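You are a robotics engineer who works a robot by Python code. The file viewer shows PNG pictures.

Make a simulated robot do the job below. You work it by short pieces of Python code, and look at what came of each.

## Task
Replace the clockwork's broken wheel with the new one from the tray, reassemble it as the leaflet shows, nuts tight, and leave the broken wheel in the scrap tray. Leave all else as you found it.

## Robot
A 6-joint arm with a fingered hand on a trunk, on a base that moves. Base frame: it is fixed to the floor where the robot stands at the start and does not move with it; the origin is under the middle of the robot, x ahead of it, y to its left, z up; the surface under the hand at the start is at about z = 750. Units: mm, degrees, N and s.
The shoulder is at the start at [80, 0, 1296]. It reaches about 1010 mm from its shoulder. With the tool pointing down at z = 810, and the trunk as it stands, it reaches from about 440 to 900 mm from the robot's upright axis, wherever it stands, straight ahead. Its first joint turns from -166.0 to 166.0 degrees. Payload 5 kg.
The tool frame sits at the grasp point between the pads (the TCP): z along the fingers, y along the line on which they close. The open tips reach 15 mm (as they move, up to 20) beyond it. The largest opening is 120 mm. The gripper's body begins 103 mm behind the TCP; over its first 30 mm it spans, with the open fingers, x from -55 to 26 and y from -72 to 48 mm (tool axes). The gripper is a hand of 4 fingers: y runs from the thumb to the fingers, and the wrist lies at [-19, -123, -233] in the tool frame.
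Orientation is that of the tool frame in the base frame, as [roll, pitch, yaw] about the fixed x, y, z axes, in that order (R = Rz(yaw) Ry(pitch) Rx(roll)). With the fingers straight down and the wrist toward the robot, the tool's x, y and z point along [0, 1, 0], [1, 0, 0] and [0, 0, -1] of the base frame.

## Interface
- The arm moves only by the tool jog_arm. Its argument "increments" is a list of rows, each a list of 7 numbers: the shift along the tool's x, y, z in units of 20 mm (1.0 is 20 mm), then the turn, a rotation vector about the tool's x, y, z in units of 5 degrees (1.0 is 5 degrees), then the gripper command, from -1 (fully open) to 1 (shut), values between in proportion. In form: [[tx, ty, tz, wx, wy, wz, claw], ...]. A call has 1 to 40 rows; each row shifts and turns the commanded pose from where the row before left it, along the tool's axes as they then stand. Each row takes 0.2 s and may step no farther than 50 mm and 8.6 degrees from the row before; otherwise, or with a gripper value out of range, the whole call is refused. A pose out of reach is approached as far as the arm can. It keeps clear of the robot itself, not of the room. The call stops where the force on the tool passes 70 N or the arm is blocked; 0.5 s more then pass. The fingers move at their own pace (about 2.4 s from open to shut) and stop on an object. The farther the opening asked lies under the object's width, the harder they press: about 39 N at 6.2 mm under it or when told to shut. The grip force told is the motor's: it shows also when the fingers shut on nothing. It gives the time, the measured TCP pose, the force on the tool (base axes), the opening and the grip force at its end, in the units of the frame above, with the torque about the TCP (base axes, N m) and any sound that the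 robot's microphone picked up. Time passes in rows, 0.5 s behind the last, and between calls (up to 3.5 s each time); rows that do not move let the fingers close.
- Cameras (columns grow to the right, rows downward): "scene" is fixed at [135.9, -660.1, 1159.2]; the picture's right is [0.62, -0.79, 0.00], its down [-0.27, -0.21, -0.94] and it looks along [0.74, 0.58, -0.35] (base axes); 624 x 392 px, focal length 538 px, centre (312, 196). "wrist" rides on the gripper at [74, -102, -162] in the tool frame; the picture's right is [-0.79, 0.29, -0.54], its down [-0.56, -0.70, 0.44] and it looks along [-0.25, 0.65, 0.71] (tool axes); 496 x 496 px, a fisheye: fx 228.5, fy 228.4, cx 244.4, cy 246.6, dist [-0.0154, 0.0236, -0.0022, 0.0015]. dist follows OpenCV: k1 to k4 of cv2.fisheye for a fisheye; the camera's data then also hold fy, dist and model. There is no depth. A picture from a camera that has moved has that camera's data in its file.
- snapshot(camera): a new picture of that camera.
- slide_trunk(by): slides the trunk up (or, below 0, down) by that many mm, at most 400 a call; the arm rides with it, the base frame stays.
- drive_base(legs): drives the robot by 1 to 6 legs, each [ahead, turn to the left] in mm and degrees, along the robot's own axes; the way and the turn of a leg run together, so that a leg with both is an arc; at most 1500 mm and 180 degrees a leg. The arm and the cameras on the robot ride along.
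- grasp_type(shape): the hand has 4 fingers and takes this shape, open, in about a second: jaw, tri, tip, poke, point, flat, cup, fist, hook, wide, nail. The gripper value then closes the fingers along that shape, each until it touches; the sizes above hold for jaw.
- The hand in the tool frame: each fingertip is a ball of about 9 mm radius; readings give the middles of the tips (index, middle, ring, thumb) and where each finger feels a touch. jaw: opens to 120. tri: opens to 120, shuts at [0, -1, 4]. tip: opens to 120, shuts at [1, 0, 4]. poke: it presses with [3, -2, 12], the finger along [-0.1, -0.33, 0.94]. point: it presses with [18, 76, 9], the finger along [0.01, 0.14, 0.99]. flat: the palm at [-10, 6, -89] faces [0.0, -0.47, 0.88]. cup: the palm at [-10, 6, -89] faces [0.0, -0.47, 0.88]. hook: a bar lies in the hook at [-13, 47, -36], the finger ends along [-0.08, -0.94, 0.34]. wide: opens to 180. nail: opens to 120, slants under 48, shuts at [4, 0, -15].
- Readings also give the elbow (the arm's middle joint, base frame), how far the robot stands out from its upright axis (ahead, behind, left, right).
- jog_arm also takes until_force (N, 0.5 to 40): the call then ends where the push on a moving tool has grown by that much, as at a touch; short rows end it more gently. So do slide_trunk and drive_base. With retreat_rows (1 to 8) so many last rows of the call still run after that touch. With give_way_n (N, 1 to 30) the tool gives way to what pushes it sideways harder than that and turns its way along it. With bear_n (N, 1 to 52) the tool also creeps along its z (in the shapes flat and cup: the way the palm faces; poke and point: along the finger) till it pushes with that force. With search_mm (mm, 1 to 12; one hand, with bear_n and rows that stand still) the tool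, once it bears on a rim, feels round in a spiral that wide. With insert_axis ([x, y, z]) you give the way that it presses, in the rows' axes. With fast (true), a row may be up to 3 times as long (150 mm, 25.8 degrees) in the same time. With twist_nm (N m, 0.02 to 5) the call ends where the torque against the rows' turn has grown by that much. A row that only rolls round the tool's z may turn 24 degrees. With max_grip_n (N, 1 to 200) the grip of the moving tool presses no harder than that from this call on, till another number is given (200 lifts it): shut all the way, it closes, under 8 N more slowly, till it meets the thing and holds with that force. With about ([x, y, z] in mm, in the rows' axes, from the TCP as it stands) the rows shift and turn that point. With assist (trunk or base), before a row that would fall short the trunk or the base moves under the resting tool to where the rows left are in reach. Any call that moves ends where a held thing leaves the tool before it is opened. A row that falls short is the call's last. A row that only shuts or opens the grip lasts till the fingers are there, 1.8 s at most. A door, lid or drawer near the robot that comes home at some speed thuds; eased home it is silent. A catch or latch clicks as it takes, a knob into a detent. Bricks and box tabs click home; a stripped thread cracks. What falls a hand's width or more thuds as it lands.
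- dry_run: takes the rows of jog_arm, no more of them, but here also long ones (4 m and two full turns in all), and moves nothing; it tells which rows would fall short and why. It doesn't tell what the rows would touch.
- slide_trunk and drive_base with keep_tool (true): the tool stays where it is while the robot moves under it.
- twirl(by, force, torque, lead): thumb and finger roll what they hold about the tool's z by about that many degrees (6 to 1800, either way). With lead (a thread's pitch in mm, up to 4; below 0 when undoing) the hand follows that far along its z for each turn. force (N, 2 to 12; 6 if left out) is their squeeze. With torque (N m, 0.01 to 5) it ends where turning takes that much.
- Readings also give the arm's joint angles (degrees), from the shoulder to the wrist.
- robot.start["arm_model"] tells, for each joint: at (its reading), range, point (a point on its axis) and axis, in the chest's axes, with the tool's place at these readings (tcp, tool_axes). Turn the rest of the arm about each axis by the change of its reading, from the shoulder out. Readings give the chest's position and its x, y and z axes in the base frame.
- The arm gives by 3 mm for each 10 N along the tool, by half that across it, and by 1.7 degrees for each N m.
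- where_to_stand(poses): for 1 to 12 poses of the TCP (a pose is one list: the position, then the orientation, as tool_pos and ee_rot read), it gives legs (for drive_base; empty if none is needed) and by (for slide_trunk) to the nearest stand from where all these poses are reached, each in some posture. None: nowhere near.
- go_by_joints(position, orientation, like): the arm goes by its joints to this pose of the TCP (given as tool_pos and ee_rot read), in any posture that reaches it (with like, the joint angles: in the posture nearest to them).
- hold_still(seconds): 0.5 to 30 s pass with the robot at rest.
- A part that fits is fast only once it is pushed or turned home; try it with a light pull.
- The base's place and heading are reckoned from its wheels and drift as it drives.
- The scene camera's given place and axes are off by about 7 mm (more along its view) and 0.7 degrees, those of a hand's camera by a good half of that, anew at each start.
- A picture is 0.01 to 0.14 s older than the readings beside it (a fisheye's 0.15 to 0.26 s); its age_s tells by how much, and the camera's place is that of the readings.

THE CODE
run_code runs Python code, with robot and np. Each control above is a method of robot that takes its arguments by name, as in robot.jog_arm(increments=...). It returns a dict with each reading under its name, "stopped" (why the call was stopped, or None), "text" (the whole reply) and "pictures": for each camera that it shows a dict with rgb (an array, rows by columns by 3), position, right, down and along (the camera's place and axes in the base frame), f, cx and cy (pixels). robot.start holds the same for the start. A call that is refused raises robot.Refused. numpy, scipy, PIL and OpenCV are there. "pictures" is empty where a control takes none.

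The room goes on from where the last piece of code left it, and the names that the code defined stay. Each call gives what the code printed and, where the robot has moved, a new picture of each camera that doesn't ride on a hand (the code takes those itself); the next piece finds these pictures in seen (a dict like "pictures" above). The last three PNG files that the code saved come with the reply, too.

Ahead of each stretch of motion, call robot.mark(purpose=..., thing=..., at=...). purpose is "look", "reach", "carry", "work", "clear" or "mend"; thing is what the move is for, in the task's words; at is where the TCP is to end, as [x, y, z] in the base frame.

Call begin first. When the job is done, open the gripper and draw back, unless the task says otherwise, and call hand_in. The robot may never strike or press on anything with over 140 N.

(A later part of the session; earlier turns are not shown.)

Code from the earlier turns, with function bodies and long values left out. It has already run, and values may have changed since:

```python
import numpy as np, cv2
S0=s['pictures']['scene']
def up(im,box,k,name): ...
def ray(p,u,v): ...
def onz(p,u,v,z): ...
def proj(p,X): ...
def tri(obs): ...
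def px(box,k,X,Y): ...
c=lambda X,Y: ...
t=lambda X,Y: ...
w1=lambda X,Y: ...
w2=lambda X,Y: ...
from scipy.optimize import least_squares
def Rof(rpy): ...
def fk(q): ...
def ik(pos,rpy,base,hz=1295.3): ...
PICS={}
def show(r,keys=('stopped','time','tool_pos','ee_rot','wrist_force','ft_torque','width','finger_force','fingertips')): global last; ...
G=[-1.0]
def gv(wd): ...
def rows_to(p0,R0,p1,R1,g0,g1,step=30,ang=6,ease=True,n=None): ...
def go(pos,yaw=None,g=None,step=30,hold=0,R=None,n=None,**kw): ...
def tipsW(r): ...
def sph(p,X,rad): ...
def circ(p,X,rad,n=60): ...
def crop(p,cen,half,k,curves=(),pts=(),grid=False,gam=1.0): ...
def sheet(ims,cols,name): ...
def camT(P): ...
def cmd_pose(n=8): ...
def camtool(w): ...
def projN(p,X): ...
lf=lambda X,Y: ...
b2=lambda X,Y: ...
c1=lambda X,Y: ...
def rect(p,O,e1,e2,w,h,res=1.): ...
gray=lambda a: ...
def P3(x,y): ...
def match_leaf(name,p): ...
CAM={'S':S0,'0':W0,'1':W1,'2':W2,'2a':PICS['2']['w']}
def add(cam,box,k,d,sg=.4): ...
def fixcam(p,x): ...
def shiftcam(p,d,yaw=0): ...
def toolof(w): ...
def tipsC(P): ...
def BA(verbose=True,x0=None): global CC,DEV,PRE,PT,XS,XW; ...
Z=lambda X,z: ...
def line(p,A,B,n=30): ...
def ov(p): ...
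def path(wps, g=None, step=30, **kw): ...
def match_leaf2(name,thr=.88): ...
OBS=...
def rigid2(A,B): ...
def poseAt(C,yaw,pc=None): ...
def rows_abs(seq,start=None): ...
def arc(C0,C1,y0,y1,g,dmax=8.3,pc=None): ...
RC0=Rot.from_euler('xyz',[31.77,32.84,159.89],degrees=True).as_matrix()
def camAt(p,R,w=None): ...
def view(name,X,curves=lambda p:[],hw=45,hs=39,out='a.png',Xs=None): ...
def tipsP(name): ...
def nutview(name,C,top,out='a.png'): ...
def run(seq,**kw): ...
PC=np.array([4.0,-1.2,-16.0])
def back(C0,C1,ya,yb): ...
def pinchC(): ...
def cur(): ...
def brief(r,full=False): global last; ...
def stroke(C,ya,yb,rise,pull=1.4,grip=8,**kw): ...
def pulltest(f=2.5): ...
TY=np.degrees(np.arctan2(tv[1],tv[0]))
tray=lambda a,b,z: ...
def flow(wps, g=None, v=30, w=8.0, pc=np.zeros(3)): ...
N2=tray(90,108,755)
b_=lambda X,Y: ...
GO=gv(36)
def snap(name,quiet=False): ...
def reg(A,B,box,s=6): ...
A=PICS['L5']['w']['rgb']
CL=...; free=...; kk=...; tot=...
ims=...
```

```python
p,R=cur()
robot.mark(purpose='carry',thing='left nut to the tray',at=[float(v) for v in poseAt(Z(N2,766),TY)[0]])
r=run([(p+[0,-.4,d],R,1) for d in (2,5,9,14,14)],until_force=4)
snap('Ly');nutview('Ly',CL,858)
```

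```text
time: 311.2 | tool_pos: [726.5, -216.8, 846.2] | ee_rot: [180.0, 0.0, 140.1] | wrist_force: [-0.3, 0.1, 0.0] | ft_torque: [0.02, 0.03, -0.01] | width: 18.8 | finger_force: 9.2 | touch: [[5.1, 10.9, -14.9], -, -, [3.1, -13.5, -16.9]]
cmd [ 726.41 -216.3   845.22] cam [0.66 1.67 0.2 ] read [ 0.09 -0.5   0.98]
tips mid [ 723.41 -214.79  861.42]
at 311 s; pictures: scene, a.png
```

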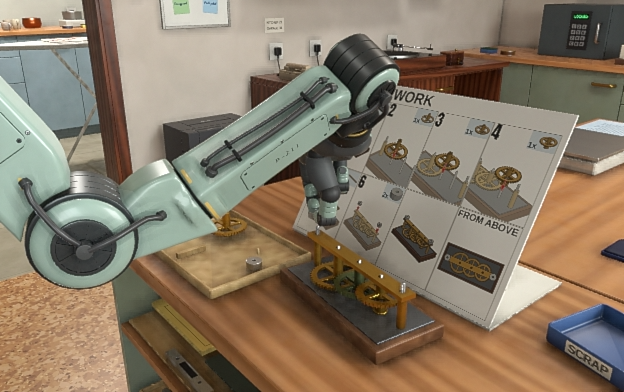

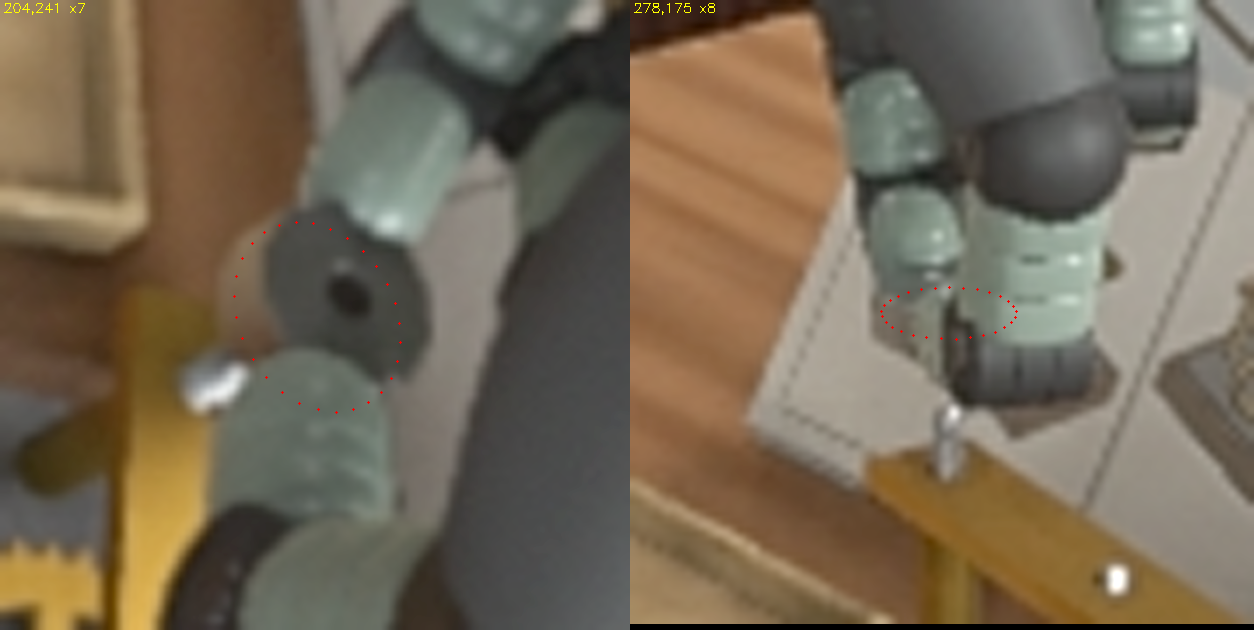

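```python
Cp=pinchC()
seq=flow([(Cp+[-8,40,4],122),([697,-85,835],88),(Z(N2,800)+[0,-3,0],TY),(Z(N2,778),TY)],pc=PC,v=26)
run(seq+[seq[-1]])
snap('n2')
p,R=cur()
r=run([(Z(p,z),R,1) for z in (758,755,752,750,748,746,744)],until_force=2.5)
snap('n2b')
view('n2b',Z(N2,765),lambda p:[circ(p,Z(N2,755),12.5,30)],hw=45,hs=39)
up(PICS['n2']['w']['rgb'],(0,60,330,390),3.6,'b.png')
```

```text
time: 314.0 | tool_pos: [691.5, -49.0, 761.0] | ee_rot: [179.8, 0.1, 77.8] | wrist_force: [0.0, -0.6, -1.4] | ft_torque: [0.01, -0.01, -0.03] | width: 18.8 | finger_force: 8.9 | touch: [[5.2, 10.9, -15.0], -, -, [3.0, -13.6, -16.8]]
cmd [690.83 -49.86 761.44] cam [ 1.34  1.92 -0.61] read [ 0.67  0.86 -0.44]
time: 315.7 | tool_pos: [691.1, -49.7, 751.2] | ee_rot: [179.7, 0.0, 77.9] | wrist_force: [0.3, -0.5, 1.1] | ft_torque: [-0.01, -0.01, -0.01] | width: 18.8 | finger_force: 8.9 | touch: [[5.5, 11.3, -14.6], -, -, [2.6, -12.8, -17.0]] | stopped in row 6: the force on the tool changed by as much as was asked; the commanded pose now lies on the row's line, as far along as the tool got
cmd [690.62 -49.53 750.4 ] cam [0.22 1.97 0.57] read [ 0.48 -0.17  0.8 ]
at 316 s; pictures: scene, a.png, b.png
```

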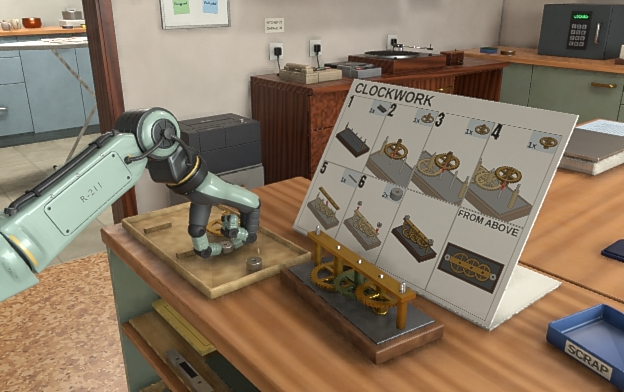

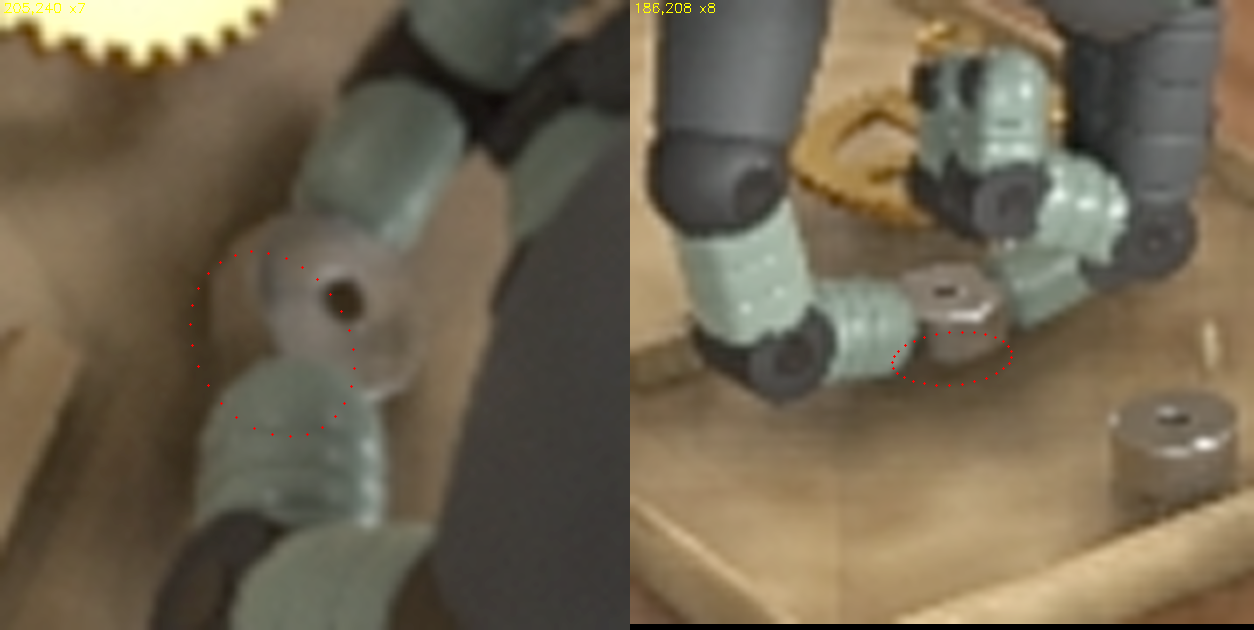

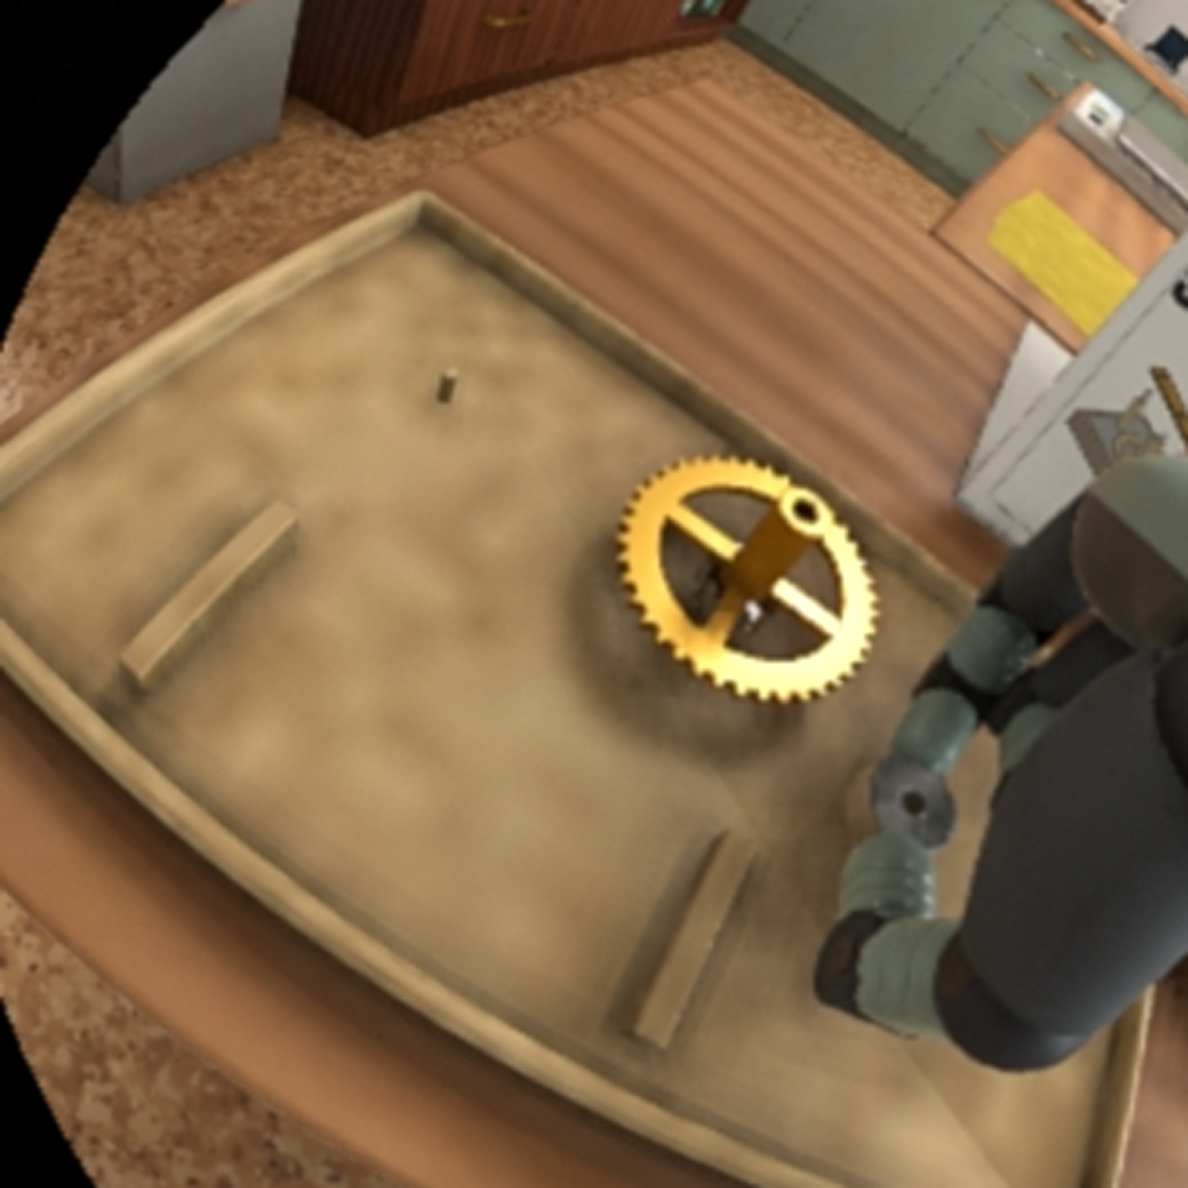

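```python
robot.mark(purpose='clear',thing='left nut, left in the tray',at=[690,-110,865])
p,R=cur()
seq=[(p+[0,0,.5],R,GO),(p+[0,0,.5],R,GO),(p+[0,0,6],R,GO)]
seq+=flow([(p+[0,-2,45],TY),([688,-85,845],76),([688,-150,870],74)],g=GO,v=28)[1:]
run(seq)
robot.mark(purpose='reach',thing='bridge',at=[689,-307,828])
brief(robot.grasp_type(shape='tri'),True);G[0]=-1
cw,cs=snap('b0')
up(cs['rgb'],(190,215,450,365),5,'a.png')
up(cw['rgb'],(0,100,400,450),3,'b.png')
```

```text
time: 319.2 | tool_pos: [689.5, -151.2, 869.8] | ee_rot: [-179.8, 0.1, 74.1] | wrist_force: [-0.2, 0.2, -0.2] | ft_torque: [0.02, 0.0, 0.04] | width: 36.3 | finger_force: 0.1
time: 320.1 | tool_pos: [689.6, -150.9, 869.8] | ee_rot: [-179.8, 0.2, 74.1] | wrist_force: [0.1, 0.5, 0.3] | ft_torque: [0.0, -0.01, 0.01] | width: 114.4 | finger_force: 0.1 | fingertips: [[10.0, 67.4, 5.1], [-11.2, 63.2, 5.1], [-33.4, -7.2, -65.9], [0.8, -69.0, 3.1]]
cmd [ 688.   -150.45  870.14] cam [ 1.11  0.31 -0.66] read [ 1.6  -0.45 -0.34]
at 320 s; pictures: scene, a.png, b.png
```

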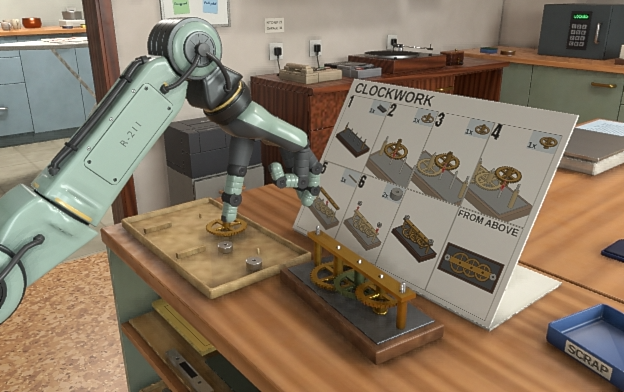

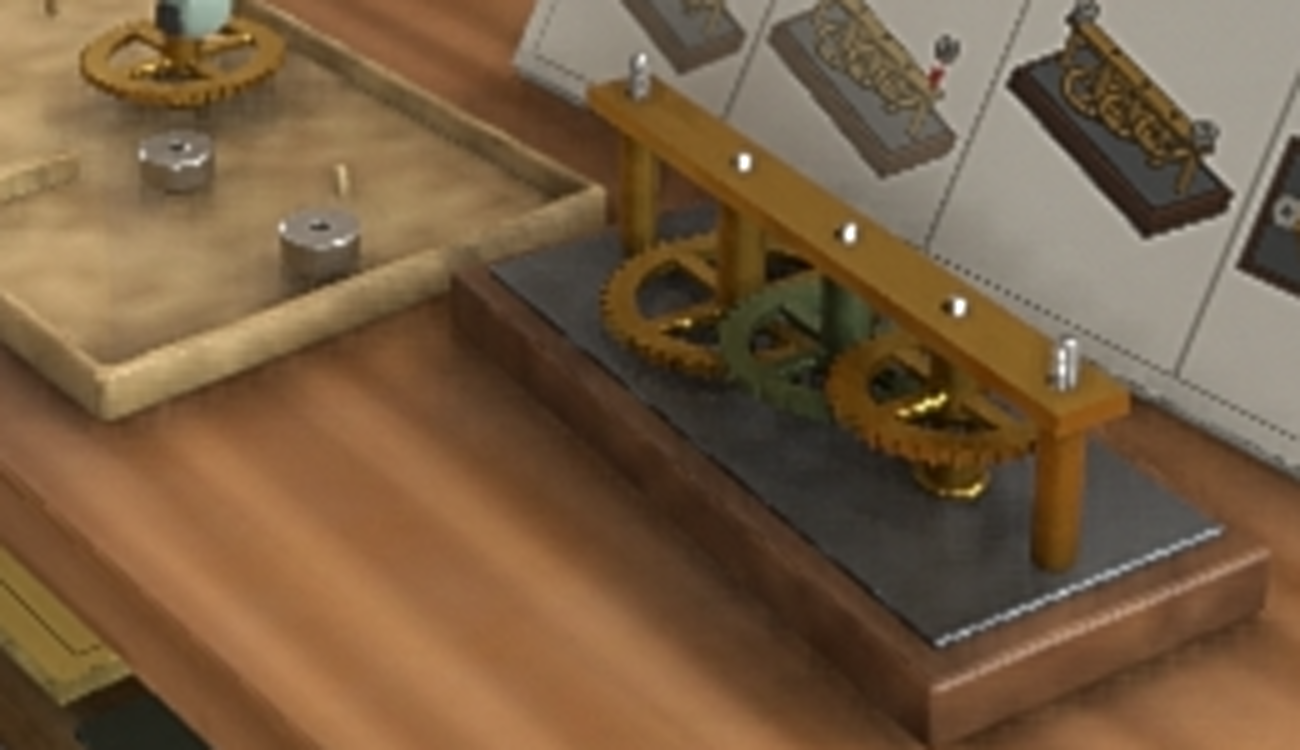

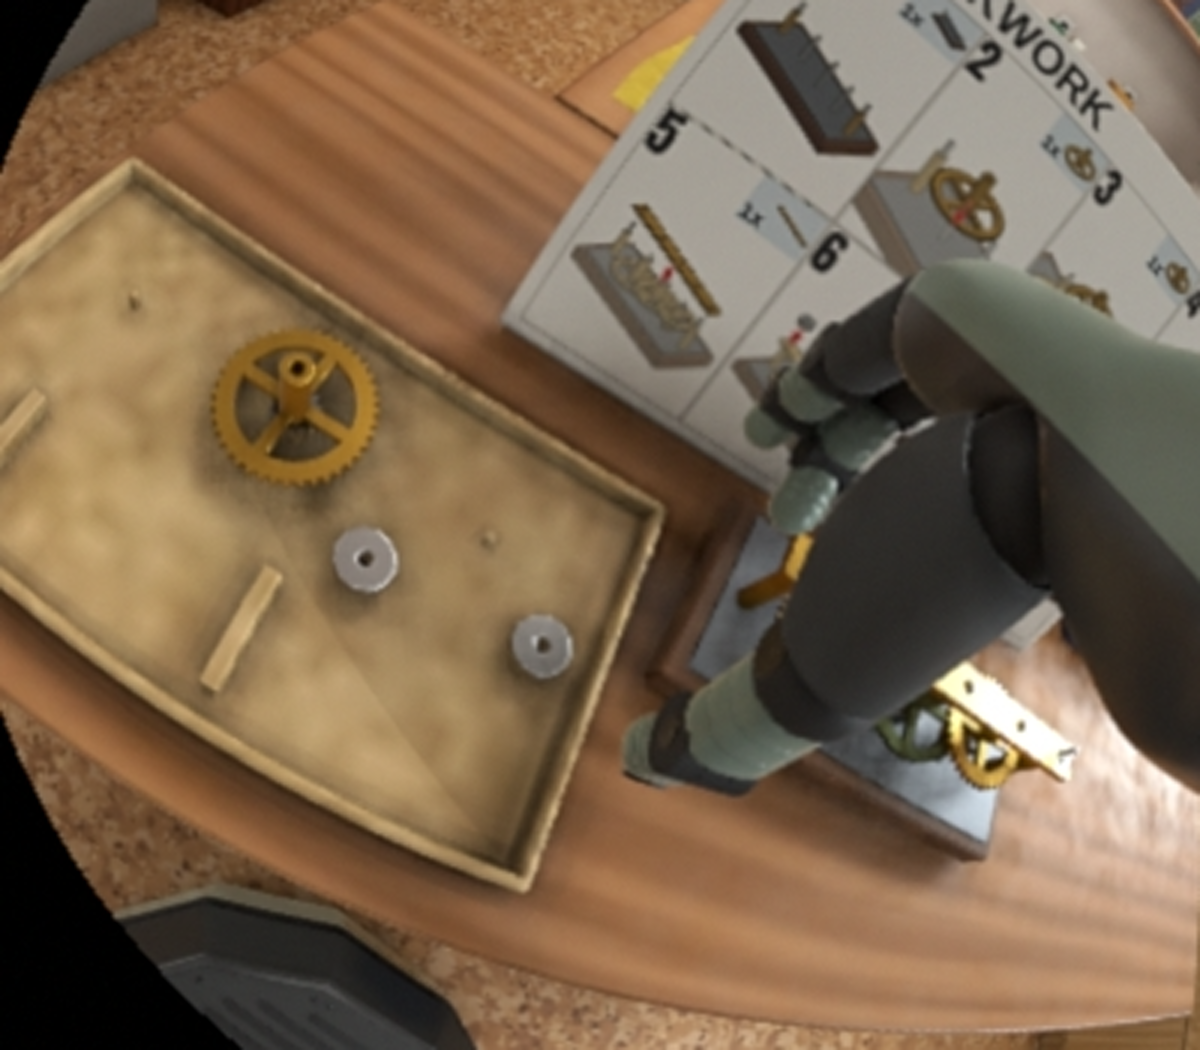

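```python
def nomcam(name):
    P=PICS[name];q=dict(P['w']);Rc=P['R']@RC0;q.update(position=P['p']+P['R']@np.array([74,-102,-162.]),right=Rc[:,0],down=Rc[:,1],along=Rc[:,2]);return q
for n_ in ('b0','n1','n1b','n2'):
    CAM[n_]=nomcam(n_);o_=match_leaf2(n_,.86);print(n_,len(o_));OBS+=o_
OBS[:]=[o for o in OBS if o[1] not in('rib1','rib2','pegF','pegN') and not (o[0]=='4' and o[1]=='new')]
add('b0',(0,100),3,dict(new=(298,367),N2=(365,558),N1=(542,644),pegNt=(490,539),tc2=(133,159),tc3=(664,509),tc4=(527,890),r2a=(210,686),r2b=(274,569),r1b=(39,393)),.4)
add('S',(190,215),5,dict(N2=(177,146),N1=(319,227),pegNt=(340,166)),.4)
add('n2',(0,60),3.6,dict(new=(805,511),r1a=(131,668),r1b=(287,508),r2a=(650,1040),r2b=(738,838),tc2=(422,193)),.4)
add('n1',(125,135),10,dict(new=(635-400,211)),.3);add('n1b',(130,121),10,dict(new=(625-400,603-400)),.3)
add('n1',(202,221),10,dict(pegNt=(194,208)),.6);add('n1b',(210,212),10,dict(pegNt=(196,612-400)),.6)
add('n1',(61,273),10,dict(r2a=(1048-800,230)),.4);add('n1b',(59,267),10,dict(r2a=(1042-800,635-400)),.4)
add('n1',(0,0),2,dict(r2b=(249,487),r1b=(50,324),tc2=(155,186),tc4=(474,803)),.7)
add('0',(85,160),5,dict(r1a=(224,402),r2a=(516,692),r2b=(612,595)),.7)
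BA()
```

```text
b0 18
n1 23
n1b 23
n2 19
S 1 3 [-0.77  1.17]
S 1 0 [-0.56  2.09]
S 2 3 [-0.97 -0.46]
S 0n 3 [-0.57 -0.5 ]
S 0n 0 [-0.41  0.75]
1 1 3 [ 0.35 -2.96]
1 1 0 [-0.74 -0.54]
2 2 3 [ 1.78 -0.43]
2 2 0 [ 0.58 -0.69]
scene [ 4.34 -3.8  -1.47 -0.38  0.18  0.13] wrist [-1.45  0.44 -5.43 -0.25  0.26 -0.35] +- [0.5  0.61 0.83 0.12 0.09 0.1 ] pre [-1.06 -3.01 -0.13] cost 69.20885209587387 440
N1 [ 679.47 -122.79  769.46] [0.82 0.74 1.01]
N2 [691.3  -45.11 769.99] [0.92 0.82 1.14]
a1 [ 705.96 -268.98  826.86] [0.66 0.58 0.82]
a14 [ 703.13 -268.37  826.86] [1.07 0.98 0.84]
a2 [ 689.66 -317.23  827.13] [0.67 0.58 0.89]
a24 [ 685.04 -315.78  827.13] [1.07 0.9  0.91]
a3 [ 674.88 -361.8   826.86] [0.65 0.62 0.82]
nL [ 723.46 -216.13  840.  ] [0.74 0.65 0.83]
nR [ 661.23 -401.19  840.13] [0.68 0.69 0.82]
nR4 [ 652.95 -399.21  842.17] [1.82 1.01 1.68]
new [741.68   4.53 799.53] [1.02 0.77 0.96]
pc0 [ 683.87 -190.99  774.23] [0.74 0.7  0.87]
pc04 [ 684.13 -189.06  774.25] [1.07 1.16 0.89]
pc1 [ 614.51 -398.9   774.15] [0.71 0.71 0.85]
pc14 [ 608.29 -393.75  774.12] [0.82 0.73 0.87]
pegNt [719.54 -92.49 765.67] [0.93 0.71 1.02]
r1a [655.14 127.22 760.85] [1.59 1.96 3.9 ]
r1b [702.59 114.29 766.54] [1.38 1.32 1.88]
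r2a [625.34  -0.82 765.36] [0.82 0.74 1.22]
r2b [676.03 -11.44 763.4 ] [0.94 0.77 1.42]
tc1 [651.58 194.51 764.26] [1.69 1.74 1.11]
tc2 [834.28 154.76 764.21] [1.51 1.3  1.06]
tc3 [ 762.04 -171.96  764.56] [0.94 0.82 1.04]
tc4 [ 579.86 -132.88  764.27] [0.75 0.72 0.92]
0 [-0.25  0.3   0.4   0.03 -0.03  0.03] rms 0.41 [('r2a', array([0.8, 1.7]))]
1 [ 0.57 -0.02  1.73 -0.11 -0.05  0.1 ] rms 0.13 []
2 [-0.7   0.63 -0.55 -0.01 -0.02 -0.01] rms 0.08 []
2a [-1.23  0.65 -0.33 -0.03 -0.04  0.01] rms 0.1 []
3 [ 1.26 -0.56 -1.15  0.03  0.03 -0.07] rms 0.1 []
4 [ 0.75  1.15  0.28 -0.08  0.09  0.09] rms 0.12 []
b0 [-0.88 -0.22  1.14 -0.02 -0.02 -0.01] rms 0.17 [('pegNt', array([-0.1, -1. ]))]
n1 [ 0.34  0.12 -1.41  0.17 -0.03 -0.27] rms 0.21 [('r2b', array([-0.6,  1.2]))]
n1b [-0.26  0.11  0.11  0.02  0.01 -0.01] rms 0.07 []
n2 [ 0.23 -0.88 -0.75 -0.01  0.11  0.  ] rms 0.1 []
S None rms 0.17 []
at 320 s; pictures: none, as the robot has not moved
```

```python
SC=fixcam(S0,XS);CT=camAt(np.zeros(3),np.eye(3))
axv=PT['nL']-PT['nR'];axv[2]=0;LEN=np.linalg.norm(axv);axv/=LEN;ayv=np.array([axv[1],-axv[0],0])
MOD={n:np.array([(PT[n]-PT['nR'])@axv,(PT[n]-PT['nR'])@ayv,PT[n][2]]) for n in('a1','a2','a3','pc0','pc1')}
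for n in('a1','a2','a3'): MOD[n][1]=0
MOD['pc2']=MOD['pc1']*[1,-1,1];MOD['sR']=np.array([0,0,837.5]);MOD['sL']=np.array([LEN,0,837.5]);print(MOD)
def cw_pt(x,m):
    a=np.radians(x[2]);return np.array([x[0]+m[0]*np.cos(a)+m[1]*np.sin(a),x[1]+m[0]*np.sin(a)-m[1]*np.cos(a),m[2]])
def fitclock(obs,x0=(654,-399,69.3)):
    f=lambda x:np.concatenate([proj(c_,cw_pt(x,MOD[n]))-uv for c_,n,uv in obs]);s=least_squares(f,x0,loss='soft_l1')
    print('clock',s.x,'res',{n+('w' if 'model' in c_ else 's'):e.round(1) for (c_,n,_),e in zip(obs,s.fun.reshape(-1,2))});return s.x
def ob(c_,box,k,d): return [(c_,n,np.array(px(box,k,*q))) for n,q in d.items()]
CK=fitclock(ob(SC,(190,215),5,dict(sL=(640,57),a1=(741,162),a2=(847,233),a3=(956,306),sR=(1068,341),pc1=(937,645),pc0=(488,266),pc2=(1222,531))))
BC=cw_pt(CK,[LEN/2,0,828]);print(BC)
robot.mark(purpose='reach',thing='bridge',at=[float(v) for v in BC])
seq=flow([(Z(BC,866)+[0,25,0],CK[2]+1),(Z(BC,852),CK[2])],g=gv(46),v=22)
run(seq+[seq[-1]]*2);brief(last,True)
cw,cs=snap('b1')
up(cw['rgb'],(110,170,330,400),5,'a.png')
```

```text
{'a1': array([139.57,   0.  , 826.86]), 'a2': array([ 88.64,   0.  , 827.13]), 'a3': array([ 41.7 ,   0.  , 826.86]), 'pc0': array([206.46, -45.54, 774.23]), 'pc1': array([-12.72, -45.01, 774.15]), 'pc2': array([-12.72,  45.01, 774.15]), 'sR': array([  0. ,   0. , 837.5]), 'sL': array([195.25,   0.  , 837.5 ])}
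clock [ 654.26 -398.28   69.31] res {'sLs': array([-0.4,  0.2]), 'a1s': array([ 0.1, -0.3]), 'a2s': array([ 0.1, -0.4]), 'a3s': array([ 0. , -0.2]), 'sRs': array([-0.4, -0.5]), 'pc1s': array([0.3, 0.3]), 'pc0s': array([0.4, 0.6]), 'pc2s': array([-0.1,  0.5])}
[ 688.75 -306.96  828.  ]
time: 322.6 | tool_pos: [689.4, -307.9, 851.5] | ee_rot: [179.9, 0.0, 69.3] | wrist_force: [0.3, 0.0, -0.4] | mean force: [0.41, 0.11, 0.34] | ft_torque: [0.02, 0.01, -0.04] | width: 46.1 | finger_force: 0.0
time: 322.6 | tool_pos: [689.4, -307.9, 851.5] | ee_rot: [179.9, 0.0, 69.3] | wrist_force: [0.3, 0.0, -0.4] | mean force: [0.41, 0.11, 0.34] | ft_torque: [0.02, 0.01, -0.04] | width: 46.1 | finger_force: 0.0 | fingertips: [[11.6, 31.2, 5.2], [-10.2, 32.2, 5.2], [-33.4, -7.2, -65.9], [0.0, -33.0, 2.8]]
cmd [ 688.76 -307.01  852.12] cam [-1.   -0.21 -1.32] read [ 0.64 -0.89 -0.62]
at 323 s; pictures: scene, a.png
```

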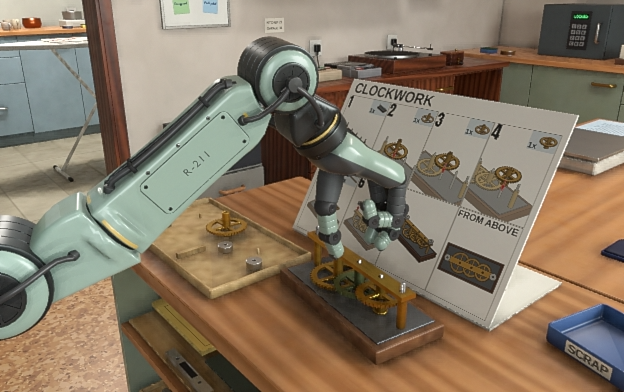

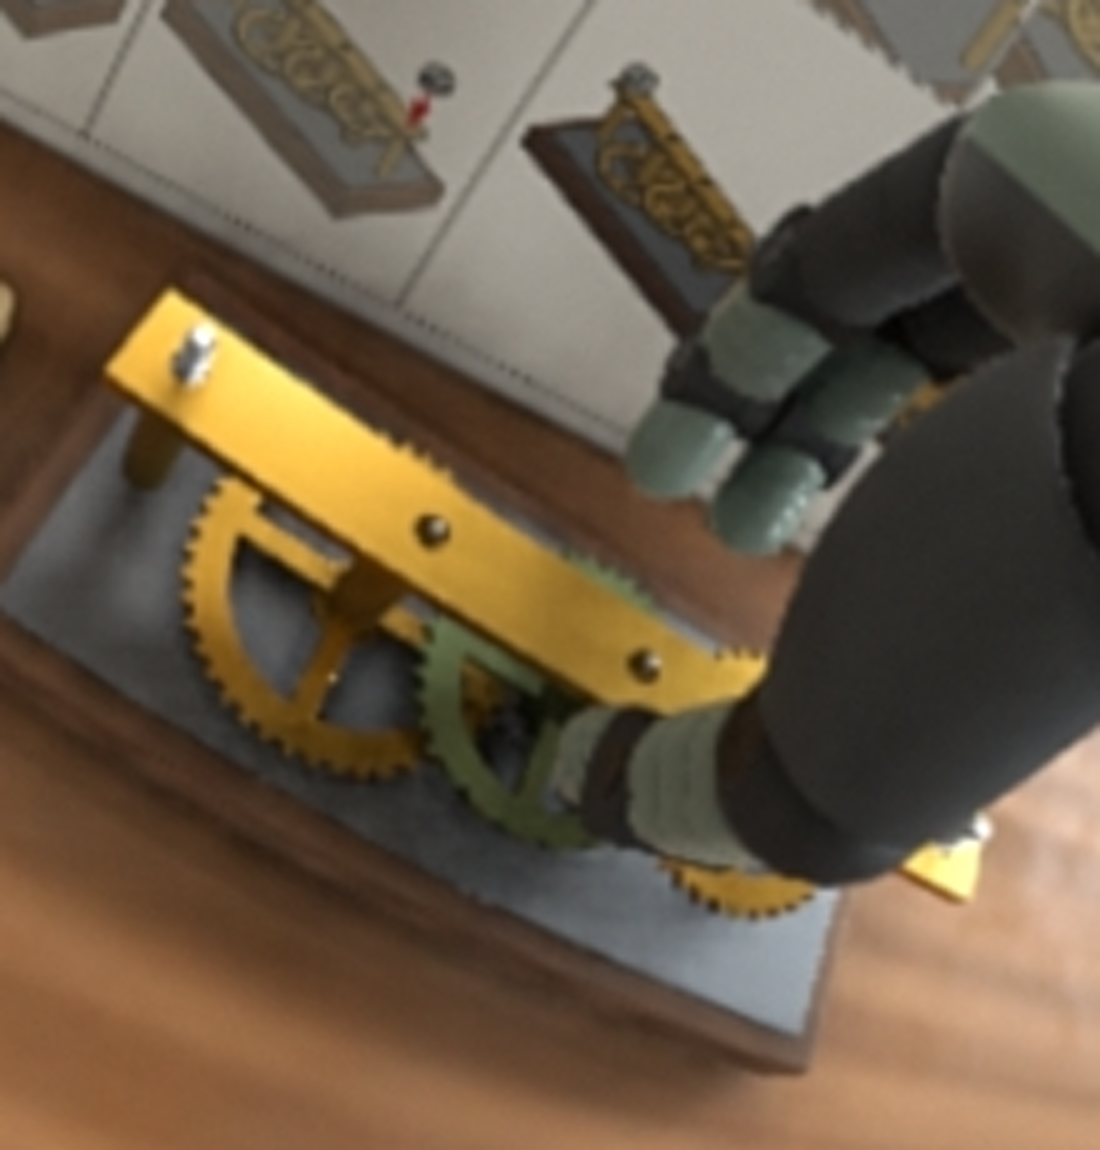

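```python
o1=ob(cw,(110,170),5,dict(sL=(201,335),a1=(432,530),a2=(646,664),sR=(985,824),pc1=(799,1035)))
CK1=fitclock(o1)
inv=lambda x,X:np.array([(X[0]-x[0])*np.cos(np.radians(x[2]))+(X[1]-x[1])*np.sin(np.radians(x[2])),(X[0]-x[0])*np.sin(np.radians(x[2]))-(X[1]-x[1])*np.cos(np.radians(x[2])),X[2]])
for q,qs in (((105,370),(588,90)),((970,898),(1057,418))):
    X,e=tri([(cw,*px((110,170),5,*q)),(SC,*px((190,215),5,*qs))]);print(inv(CK1,X),e)
print(inv(CK1,onz(cw,*px((110,170),5,172,288),826)))
for z in (826,821): print(proj(SC,cw_pt(CK,[-11,-10.5,z])))
print(px((190,215),5,1057,418),px((190,215),5,1057,436))
```

```text
clock [ 654.8  -399.18   69.48] res {'sLw': array([0.5, 0.8]), 'a1w': array([0.2, 0. ]), 'a2w': array([-0.2, -0.4]), 'sRw': array([-1.7,  0.4]), 'pc1w': array([-0.4, -0.5])}
[208.27 -10.21 824.61] [0.16, 0.16]
[-12.31 -12.91 826.64] [0.79, 0.79]
[207.73  12.13 826.  ]
[401.41 297.16]
[401.16 300.82]
(401.0, 298.2) (401.0, 301.8)
at 323 s; pictures: none, as the robot has not moved
```

```python
CK=np.array([654.6,-398.8,69.42])
PB=np.array([0.3,-0.7,4.0])
BM=cw_pt(CK,[97.8,0,823.2]);pB,RB=poseAt(BM,CK[2],PB);print(pB)
run([(Z(pB,z),RB,gv(40)) for z in (845,837,831,pB[2],pB[2])],until_force=4)
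assert last['stopped'] is None
r=run([(pB,RB,1)]*4,max_grip_n=12);brief(r,True)
cw,cs=snap('b2')
view('b2',BM,lambda p:[],hw=78,hs=39)
```

```text
[ 689.53 -307.77  827.2 ]
time: 324.1 | tool_pos: [689.0, -308.3, 825.7] | ee_rot: [179.9, 0.0, 69.3] | wrist_force: [0.5, 0.1, -0.1] | ft_torque: [0.04, -0.02, -0.02] | width: 40.7 | finger_force: 0.0
time: 325.4 | tool_pos: [689.3, -308.7, 826.6] | ee_rot: [179.8, 0.0, 69.3] | wrist_force: [1.9, 0.1, 0.3] | mean force: [0.3, -0.13, -0.11] | ft_torque: [0.0, 0.0, 0.03] | width: 17.7 | finger_force: 10.9 | touch: [[11.7, 9.6, 5.1], [-11.7, 9.5, 5.3], -, [0.4, -12.7, 4.2]]
time: 325.4 | tool_pos: [689.3, -308.7, 826.6] | ee_rot: [179.8, 0.0, 69.3] | wrist_force: [1.9, 0.1, 0.3] | mean force: [0.3, -0.13, -0.11] | ft_torque: [0.0, 0.0, 0.03] | width: 17.7 | finger_force: 10.9 | fingertips: [[11.9, 17.5, 4.8], [-11.1, 17.4, 5.6], [-33.4, -7.2, -65.9], [0.0, -23.7, 3.3]] | touch: [[11.7, 9.6, 5.1], [-11.7, 9.5, 5.3], -, [0.4, -12.7, 4.2]]
cmd [ 689.14 -307.47  827.16] cam [ 0.04 -0.63  0.08] read [ 0.16 -1.23 -0.56]
at 325 s; pictures: scene, a.png
```

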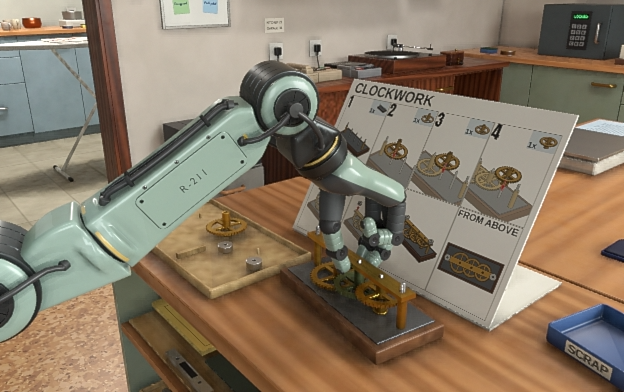

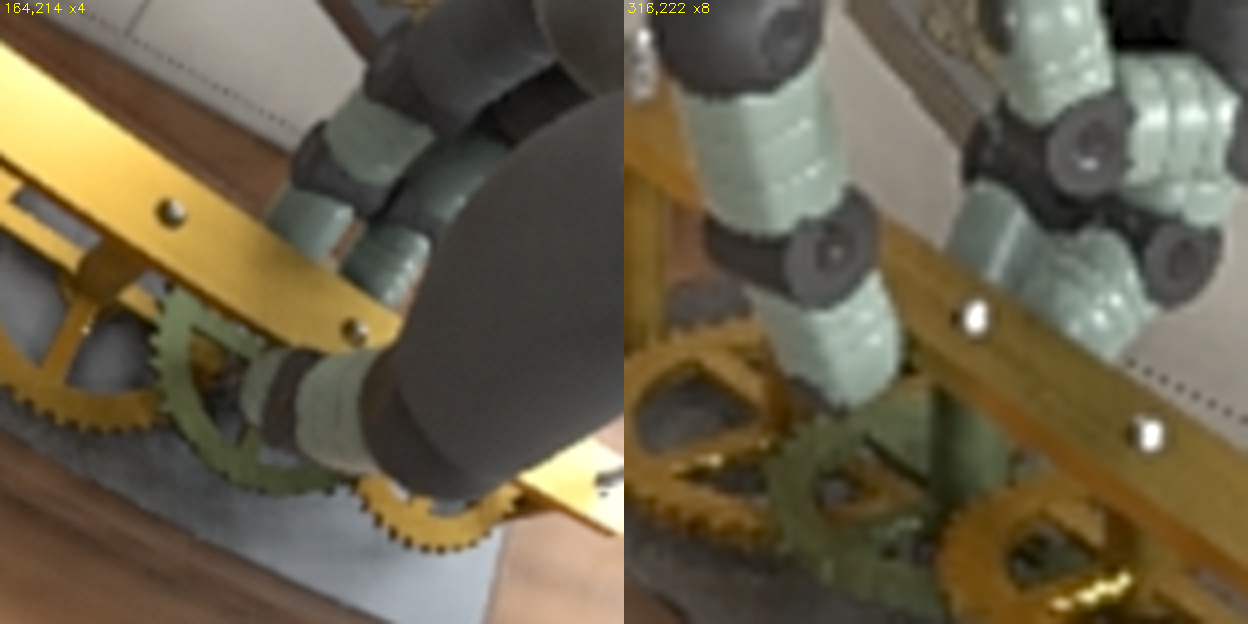

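```python
p,R=cur();BREF=(p.copy(),R.copy())
BT=np.array([664.8,57.4,766.5])
robot.mark(purpose='carry',thing='bridge to the ribs in the tray',at=[665,57,771])
r=run([(p+[0,0,d],R,1) for d in (2,5,8,12,16,21,27,27,27)],until_force=7)
cw,cs=snap('b3')
up(cw['rgb'],(110,170,360,400),5,'a.png')
up(cs['rgb'],(280,190,450,340),7,'b.png')
```

```text
time: 327.4 | tool_pos: [688.2, -308.7, 855.3] | ee_rot: [179.9, 0.0, 69.3] | wrist_force: [0.0, 0.7, -2.1] | mean force: [-0.2, 0.18, -1.72] | ft_torque: [-0.02, -0.03, 0.02] | width: 16.3 | finger_force: 11.3 | touch: [[11.1, 9.2, 4.4], [-11.3, 9.4, 4.6], -, [0.0, -13.1, 3.0]]
cmd [ 689.23 -307.74  854.64] cam [ 0.17 -0.51  0.15] read [-1.03 -0.96  0.66]
at 327 s; pictures: scene, a.png, b.png
```

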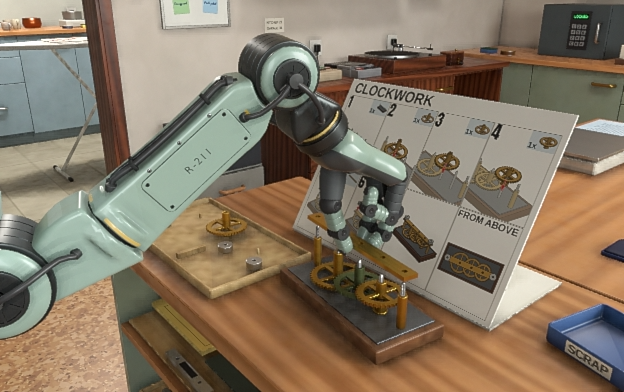

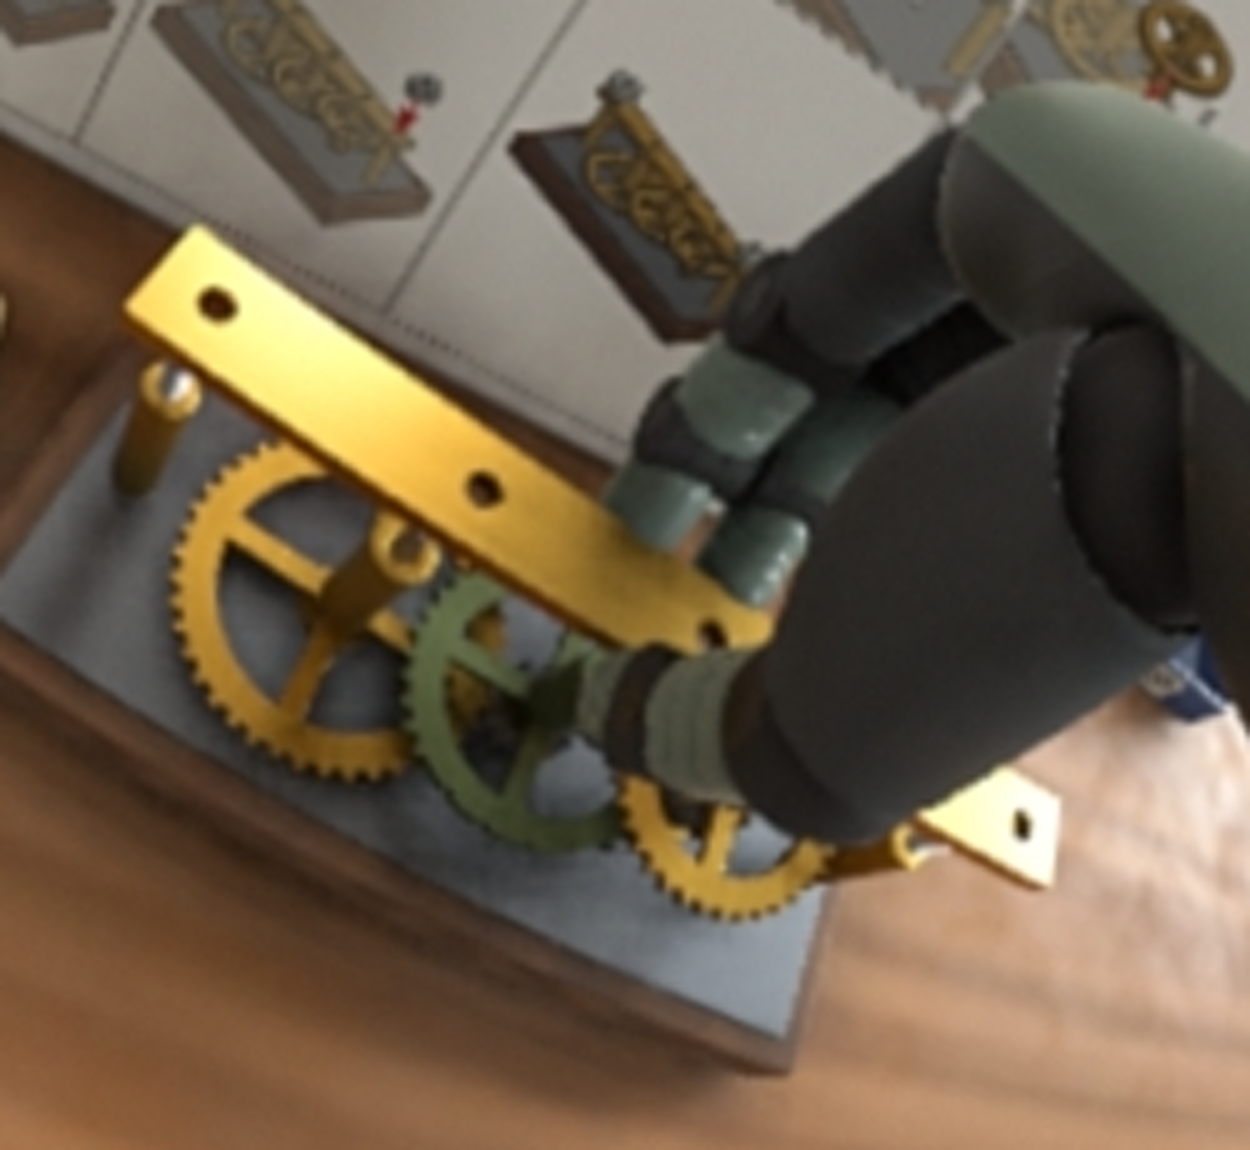

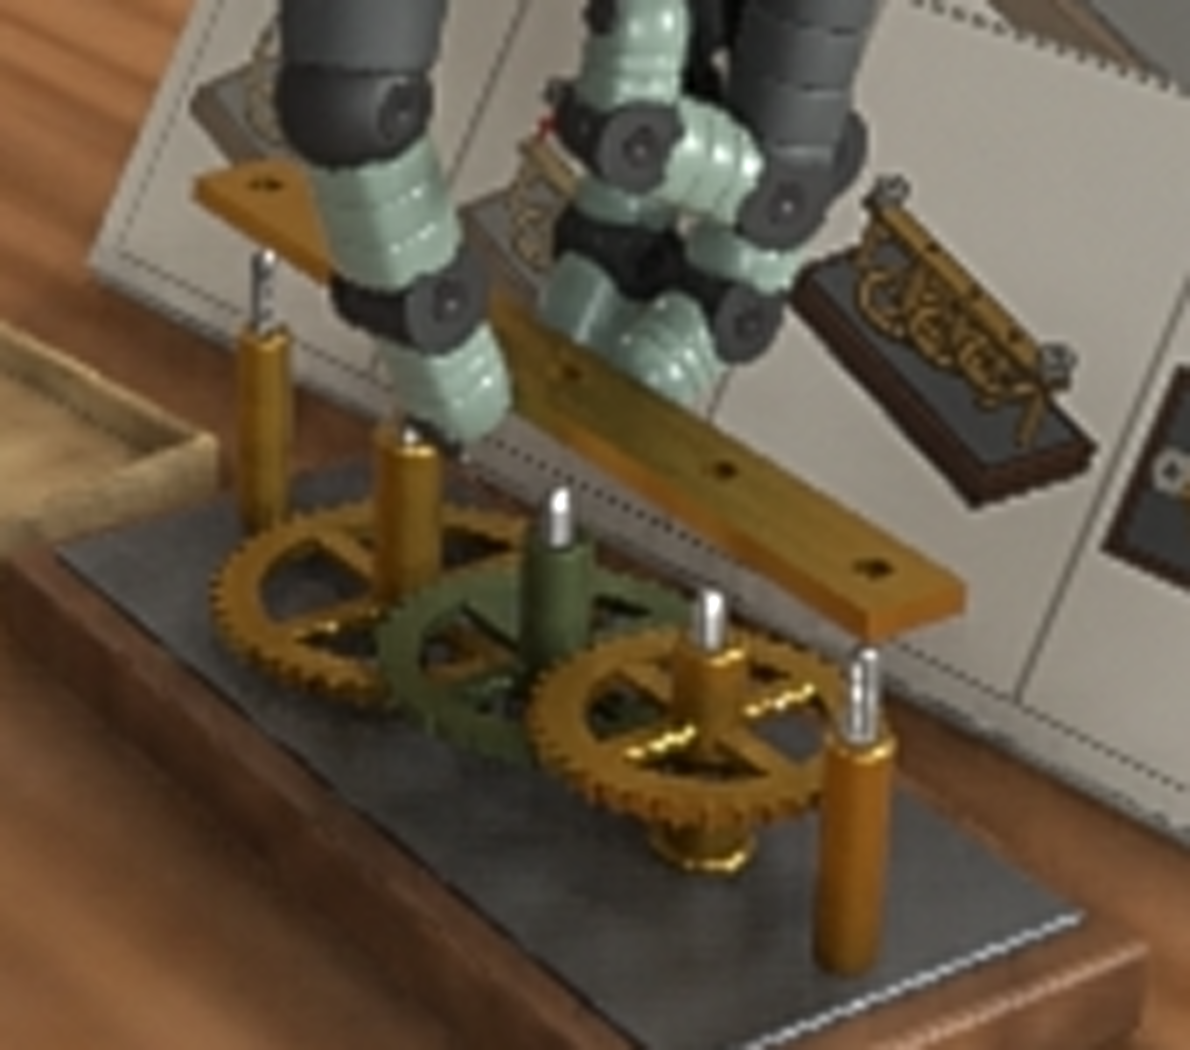

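```python
def intool(name,cam,uv,axis,val):
    P=PICS[name];o,d=ray(cam,*uv);o=P['R'].T@(o-P['p']);d=P['R'].T@d;return o+d*(val-o[axis])/d[axis]
print('mid knuckle',intool('b3',cs,px((280,190),7,748,322),0,-20),'thumb knuckle',intool('b3',cs,px((280,190),7,445,303),0,-10),intool('b3',cs,px((280,190),7,400,103),0,-12))
HOLES={n:tri([(cw,*px((110,170),5,*a)),(cs,*px((280,190),7,*b))]) for n,a,b in (('L',(217,303),(266,185)),('R',(1022,824),(873,568)),('2',(712,632),(569,372)))}
for n,(X,e) in HOLES.items(): print(n,X,e,PICS['b3']['R'].T@(X-PICS['b3']['p']))
TO=PT['tc4'].copy();tv=PT['tc1']-PT['tc4']+PT['tc2']-PT['tc3'];tv[2]=0;tv/=np.linalg.norm(tv);tu=np.array([tv[1],-tv[0],0]);TY=np.degrees(np.arctan2(tv[1],tv[0]))
for n in ('r1a','r1b','r2a','r2b','new','N1','N2','pegNt','tc2'): print(n,(PT[n]-TO)@tu,(PT[n]-TO)@tv,PT[n][2])
for n,q in dict(a3top=(712,594),hub3=(711,648),hub2=(558,541),a2top=(560,490),sRtop=(866,650),postR=(859,742)).items():
    m=MOD['a3' if '3' in n else 'a2' if '2' in n else 'sR'];X=cw_pt(CK,m);zs=np.arange(800,845,.1);v=px((280,190),7,*q)
    e=[np.linalg.norm(proj(cs,Z(X,z))-v) for z in zs];print(n,zs[np.argmin(e)].round(1),round(min(e),2))
```

```text
mid knuckle [-20.    34.36  -5.64] thumb knuckle [-10.   -28.99 -20.88] [-12.   -40.95 -63.37]
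L [ 722.62 -216.49  854.3 ] [0.15, 0.15] [97.63 -0.76  0.55]
R [ 652.91 -400.    854.37] [0.01, 0.01] [-98.67  -1.29   0.53]
2 [ 685.68 -316.93  854.11] [0.2, 0.2] [-9.39  0.09  0.76]
r1a 17.61123870097765 270.2016340614102 760.8539644850309
r1b 66.73322234552273 267.7746638005588 766.5433601317151
r2a 16.02979906283718 138.74925950906584 765.3628059474112
r2b 67.8232381549548 139.27708451087648 763.4033312403348
new 128.50251674336002 168.9822969953965 799.5260064041668
N1 95.11259884295262 31.266125415889505 769.456090013419
N2 89.9742659284141 109.6763880064696 769.9870087903249
pegNt 127.73588703194177 69.4703585927325 765.6680538367276
tc2 186.64638799185698 335.60439815241136 764.2117424657298
a3top 828.6 0.04
hub3 817.5 0.2
hub2 818.0 0.04
a2top 829.0 0.08
sRtop 837.4 0.02
postR 819.2 0.1
at 327 s; pictures: none, as the robot has not moved
```

```python
BT=tray(51,217,771);print(BT)
robot.mark(purpose='carry',thing='bridge to the ribs in the tray',at=[float(v) for v in BT])
p,R=cur()
seq=flow([(p+[0,40,6],70.5),([672,-70,852],75),(Z(BT,815)+[-1,-10,0],TY),(Z(BT,785),TY)],v=26)
run(seq+[seq[-1]])
cw,cs=snap('b4')
up(cw['rgb'],(60,140,380,420),4,'a.png')
up(cs['rgb'],(110,170,300,305),6,'b.png')
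```

```text
[676.31  68.08 771.  ]
time: 331.3 | tool_pos: [675.5, 66.1, 783.2] | ee_rot: [-179.9, -0.1, 77.6] | wrist_force: [0.2, -0.2, -2.7] | ft_torque: [0.01, -0.02, 0.0] | width: 16.3 | finger_force: 12.0 | touch: [[11.4, 8.8, 5.3], [-12.9, 9.4, 4.6], -, [0.1, -12.8, 3.3]]
cmd [676.25  68.1  785.49] cam [ 0.4  -0.67 -1.66] read [-0.75 -2.   -2.29]
at 331 s; pictures: scene, a.png, b.png
```

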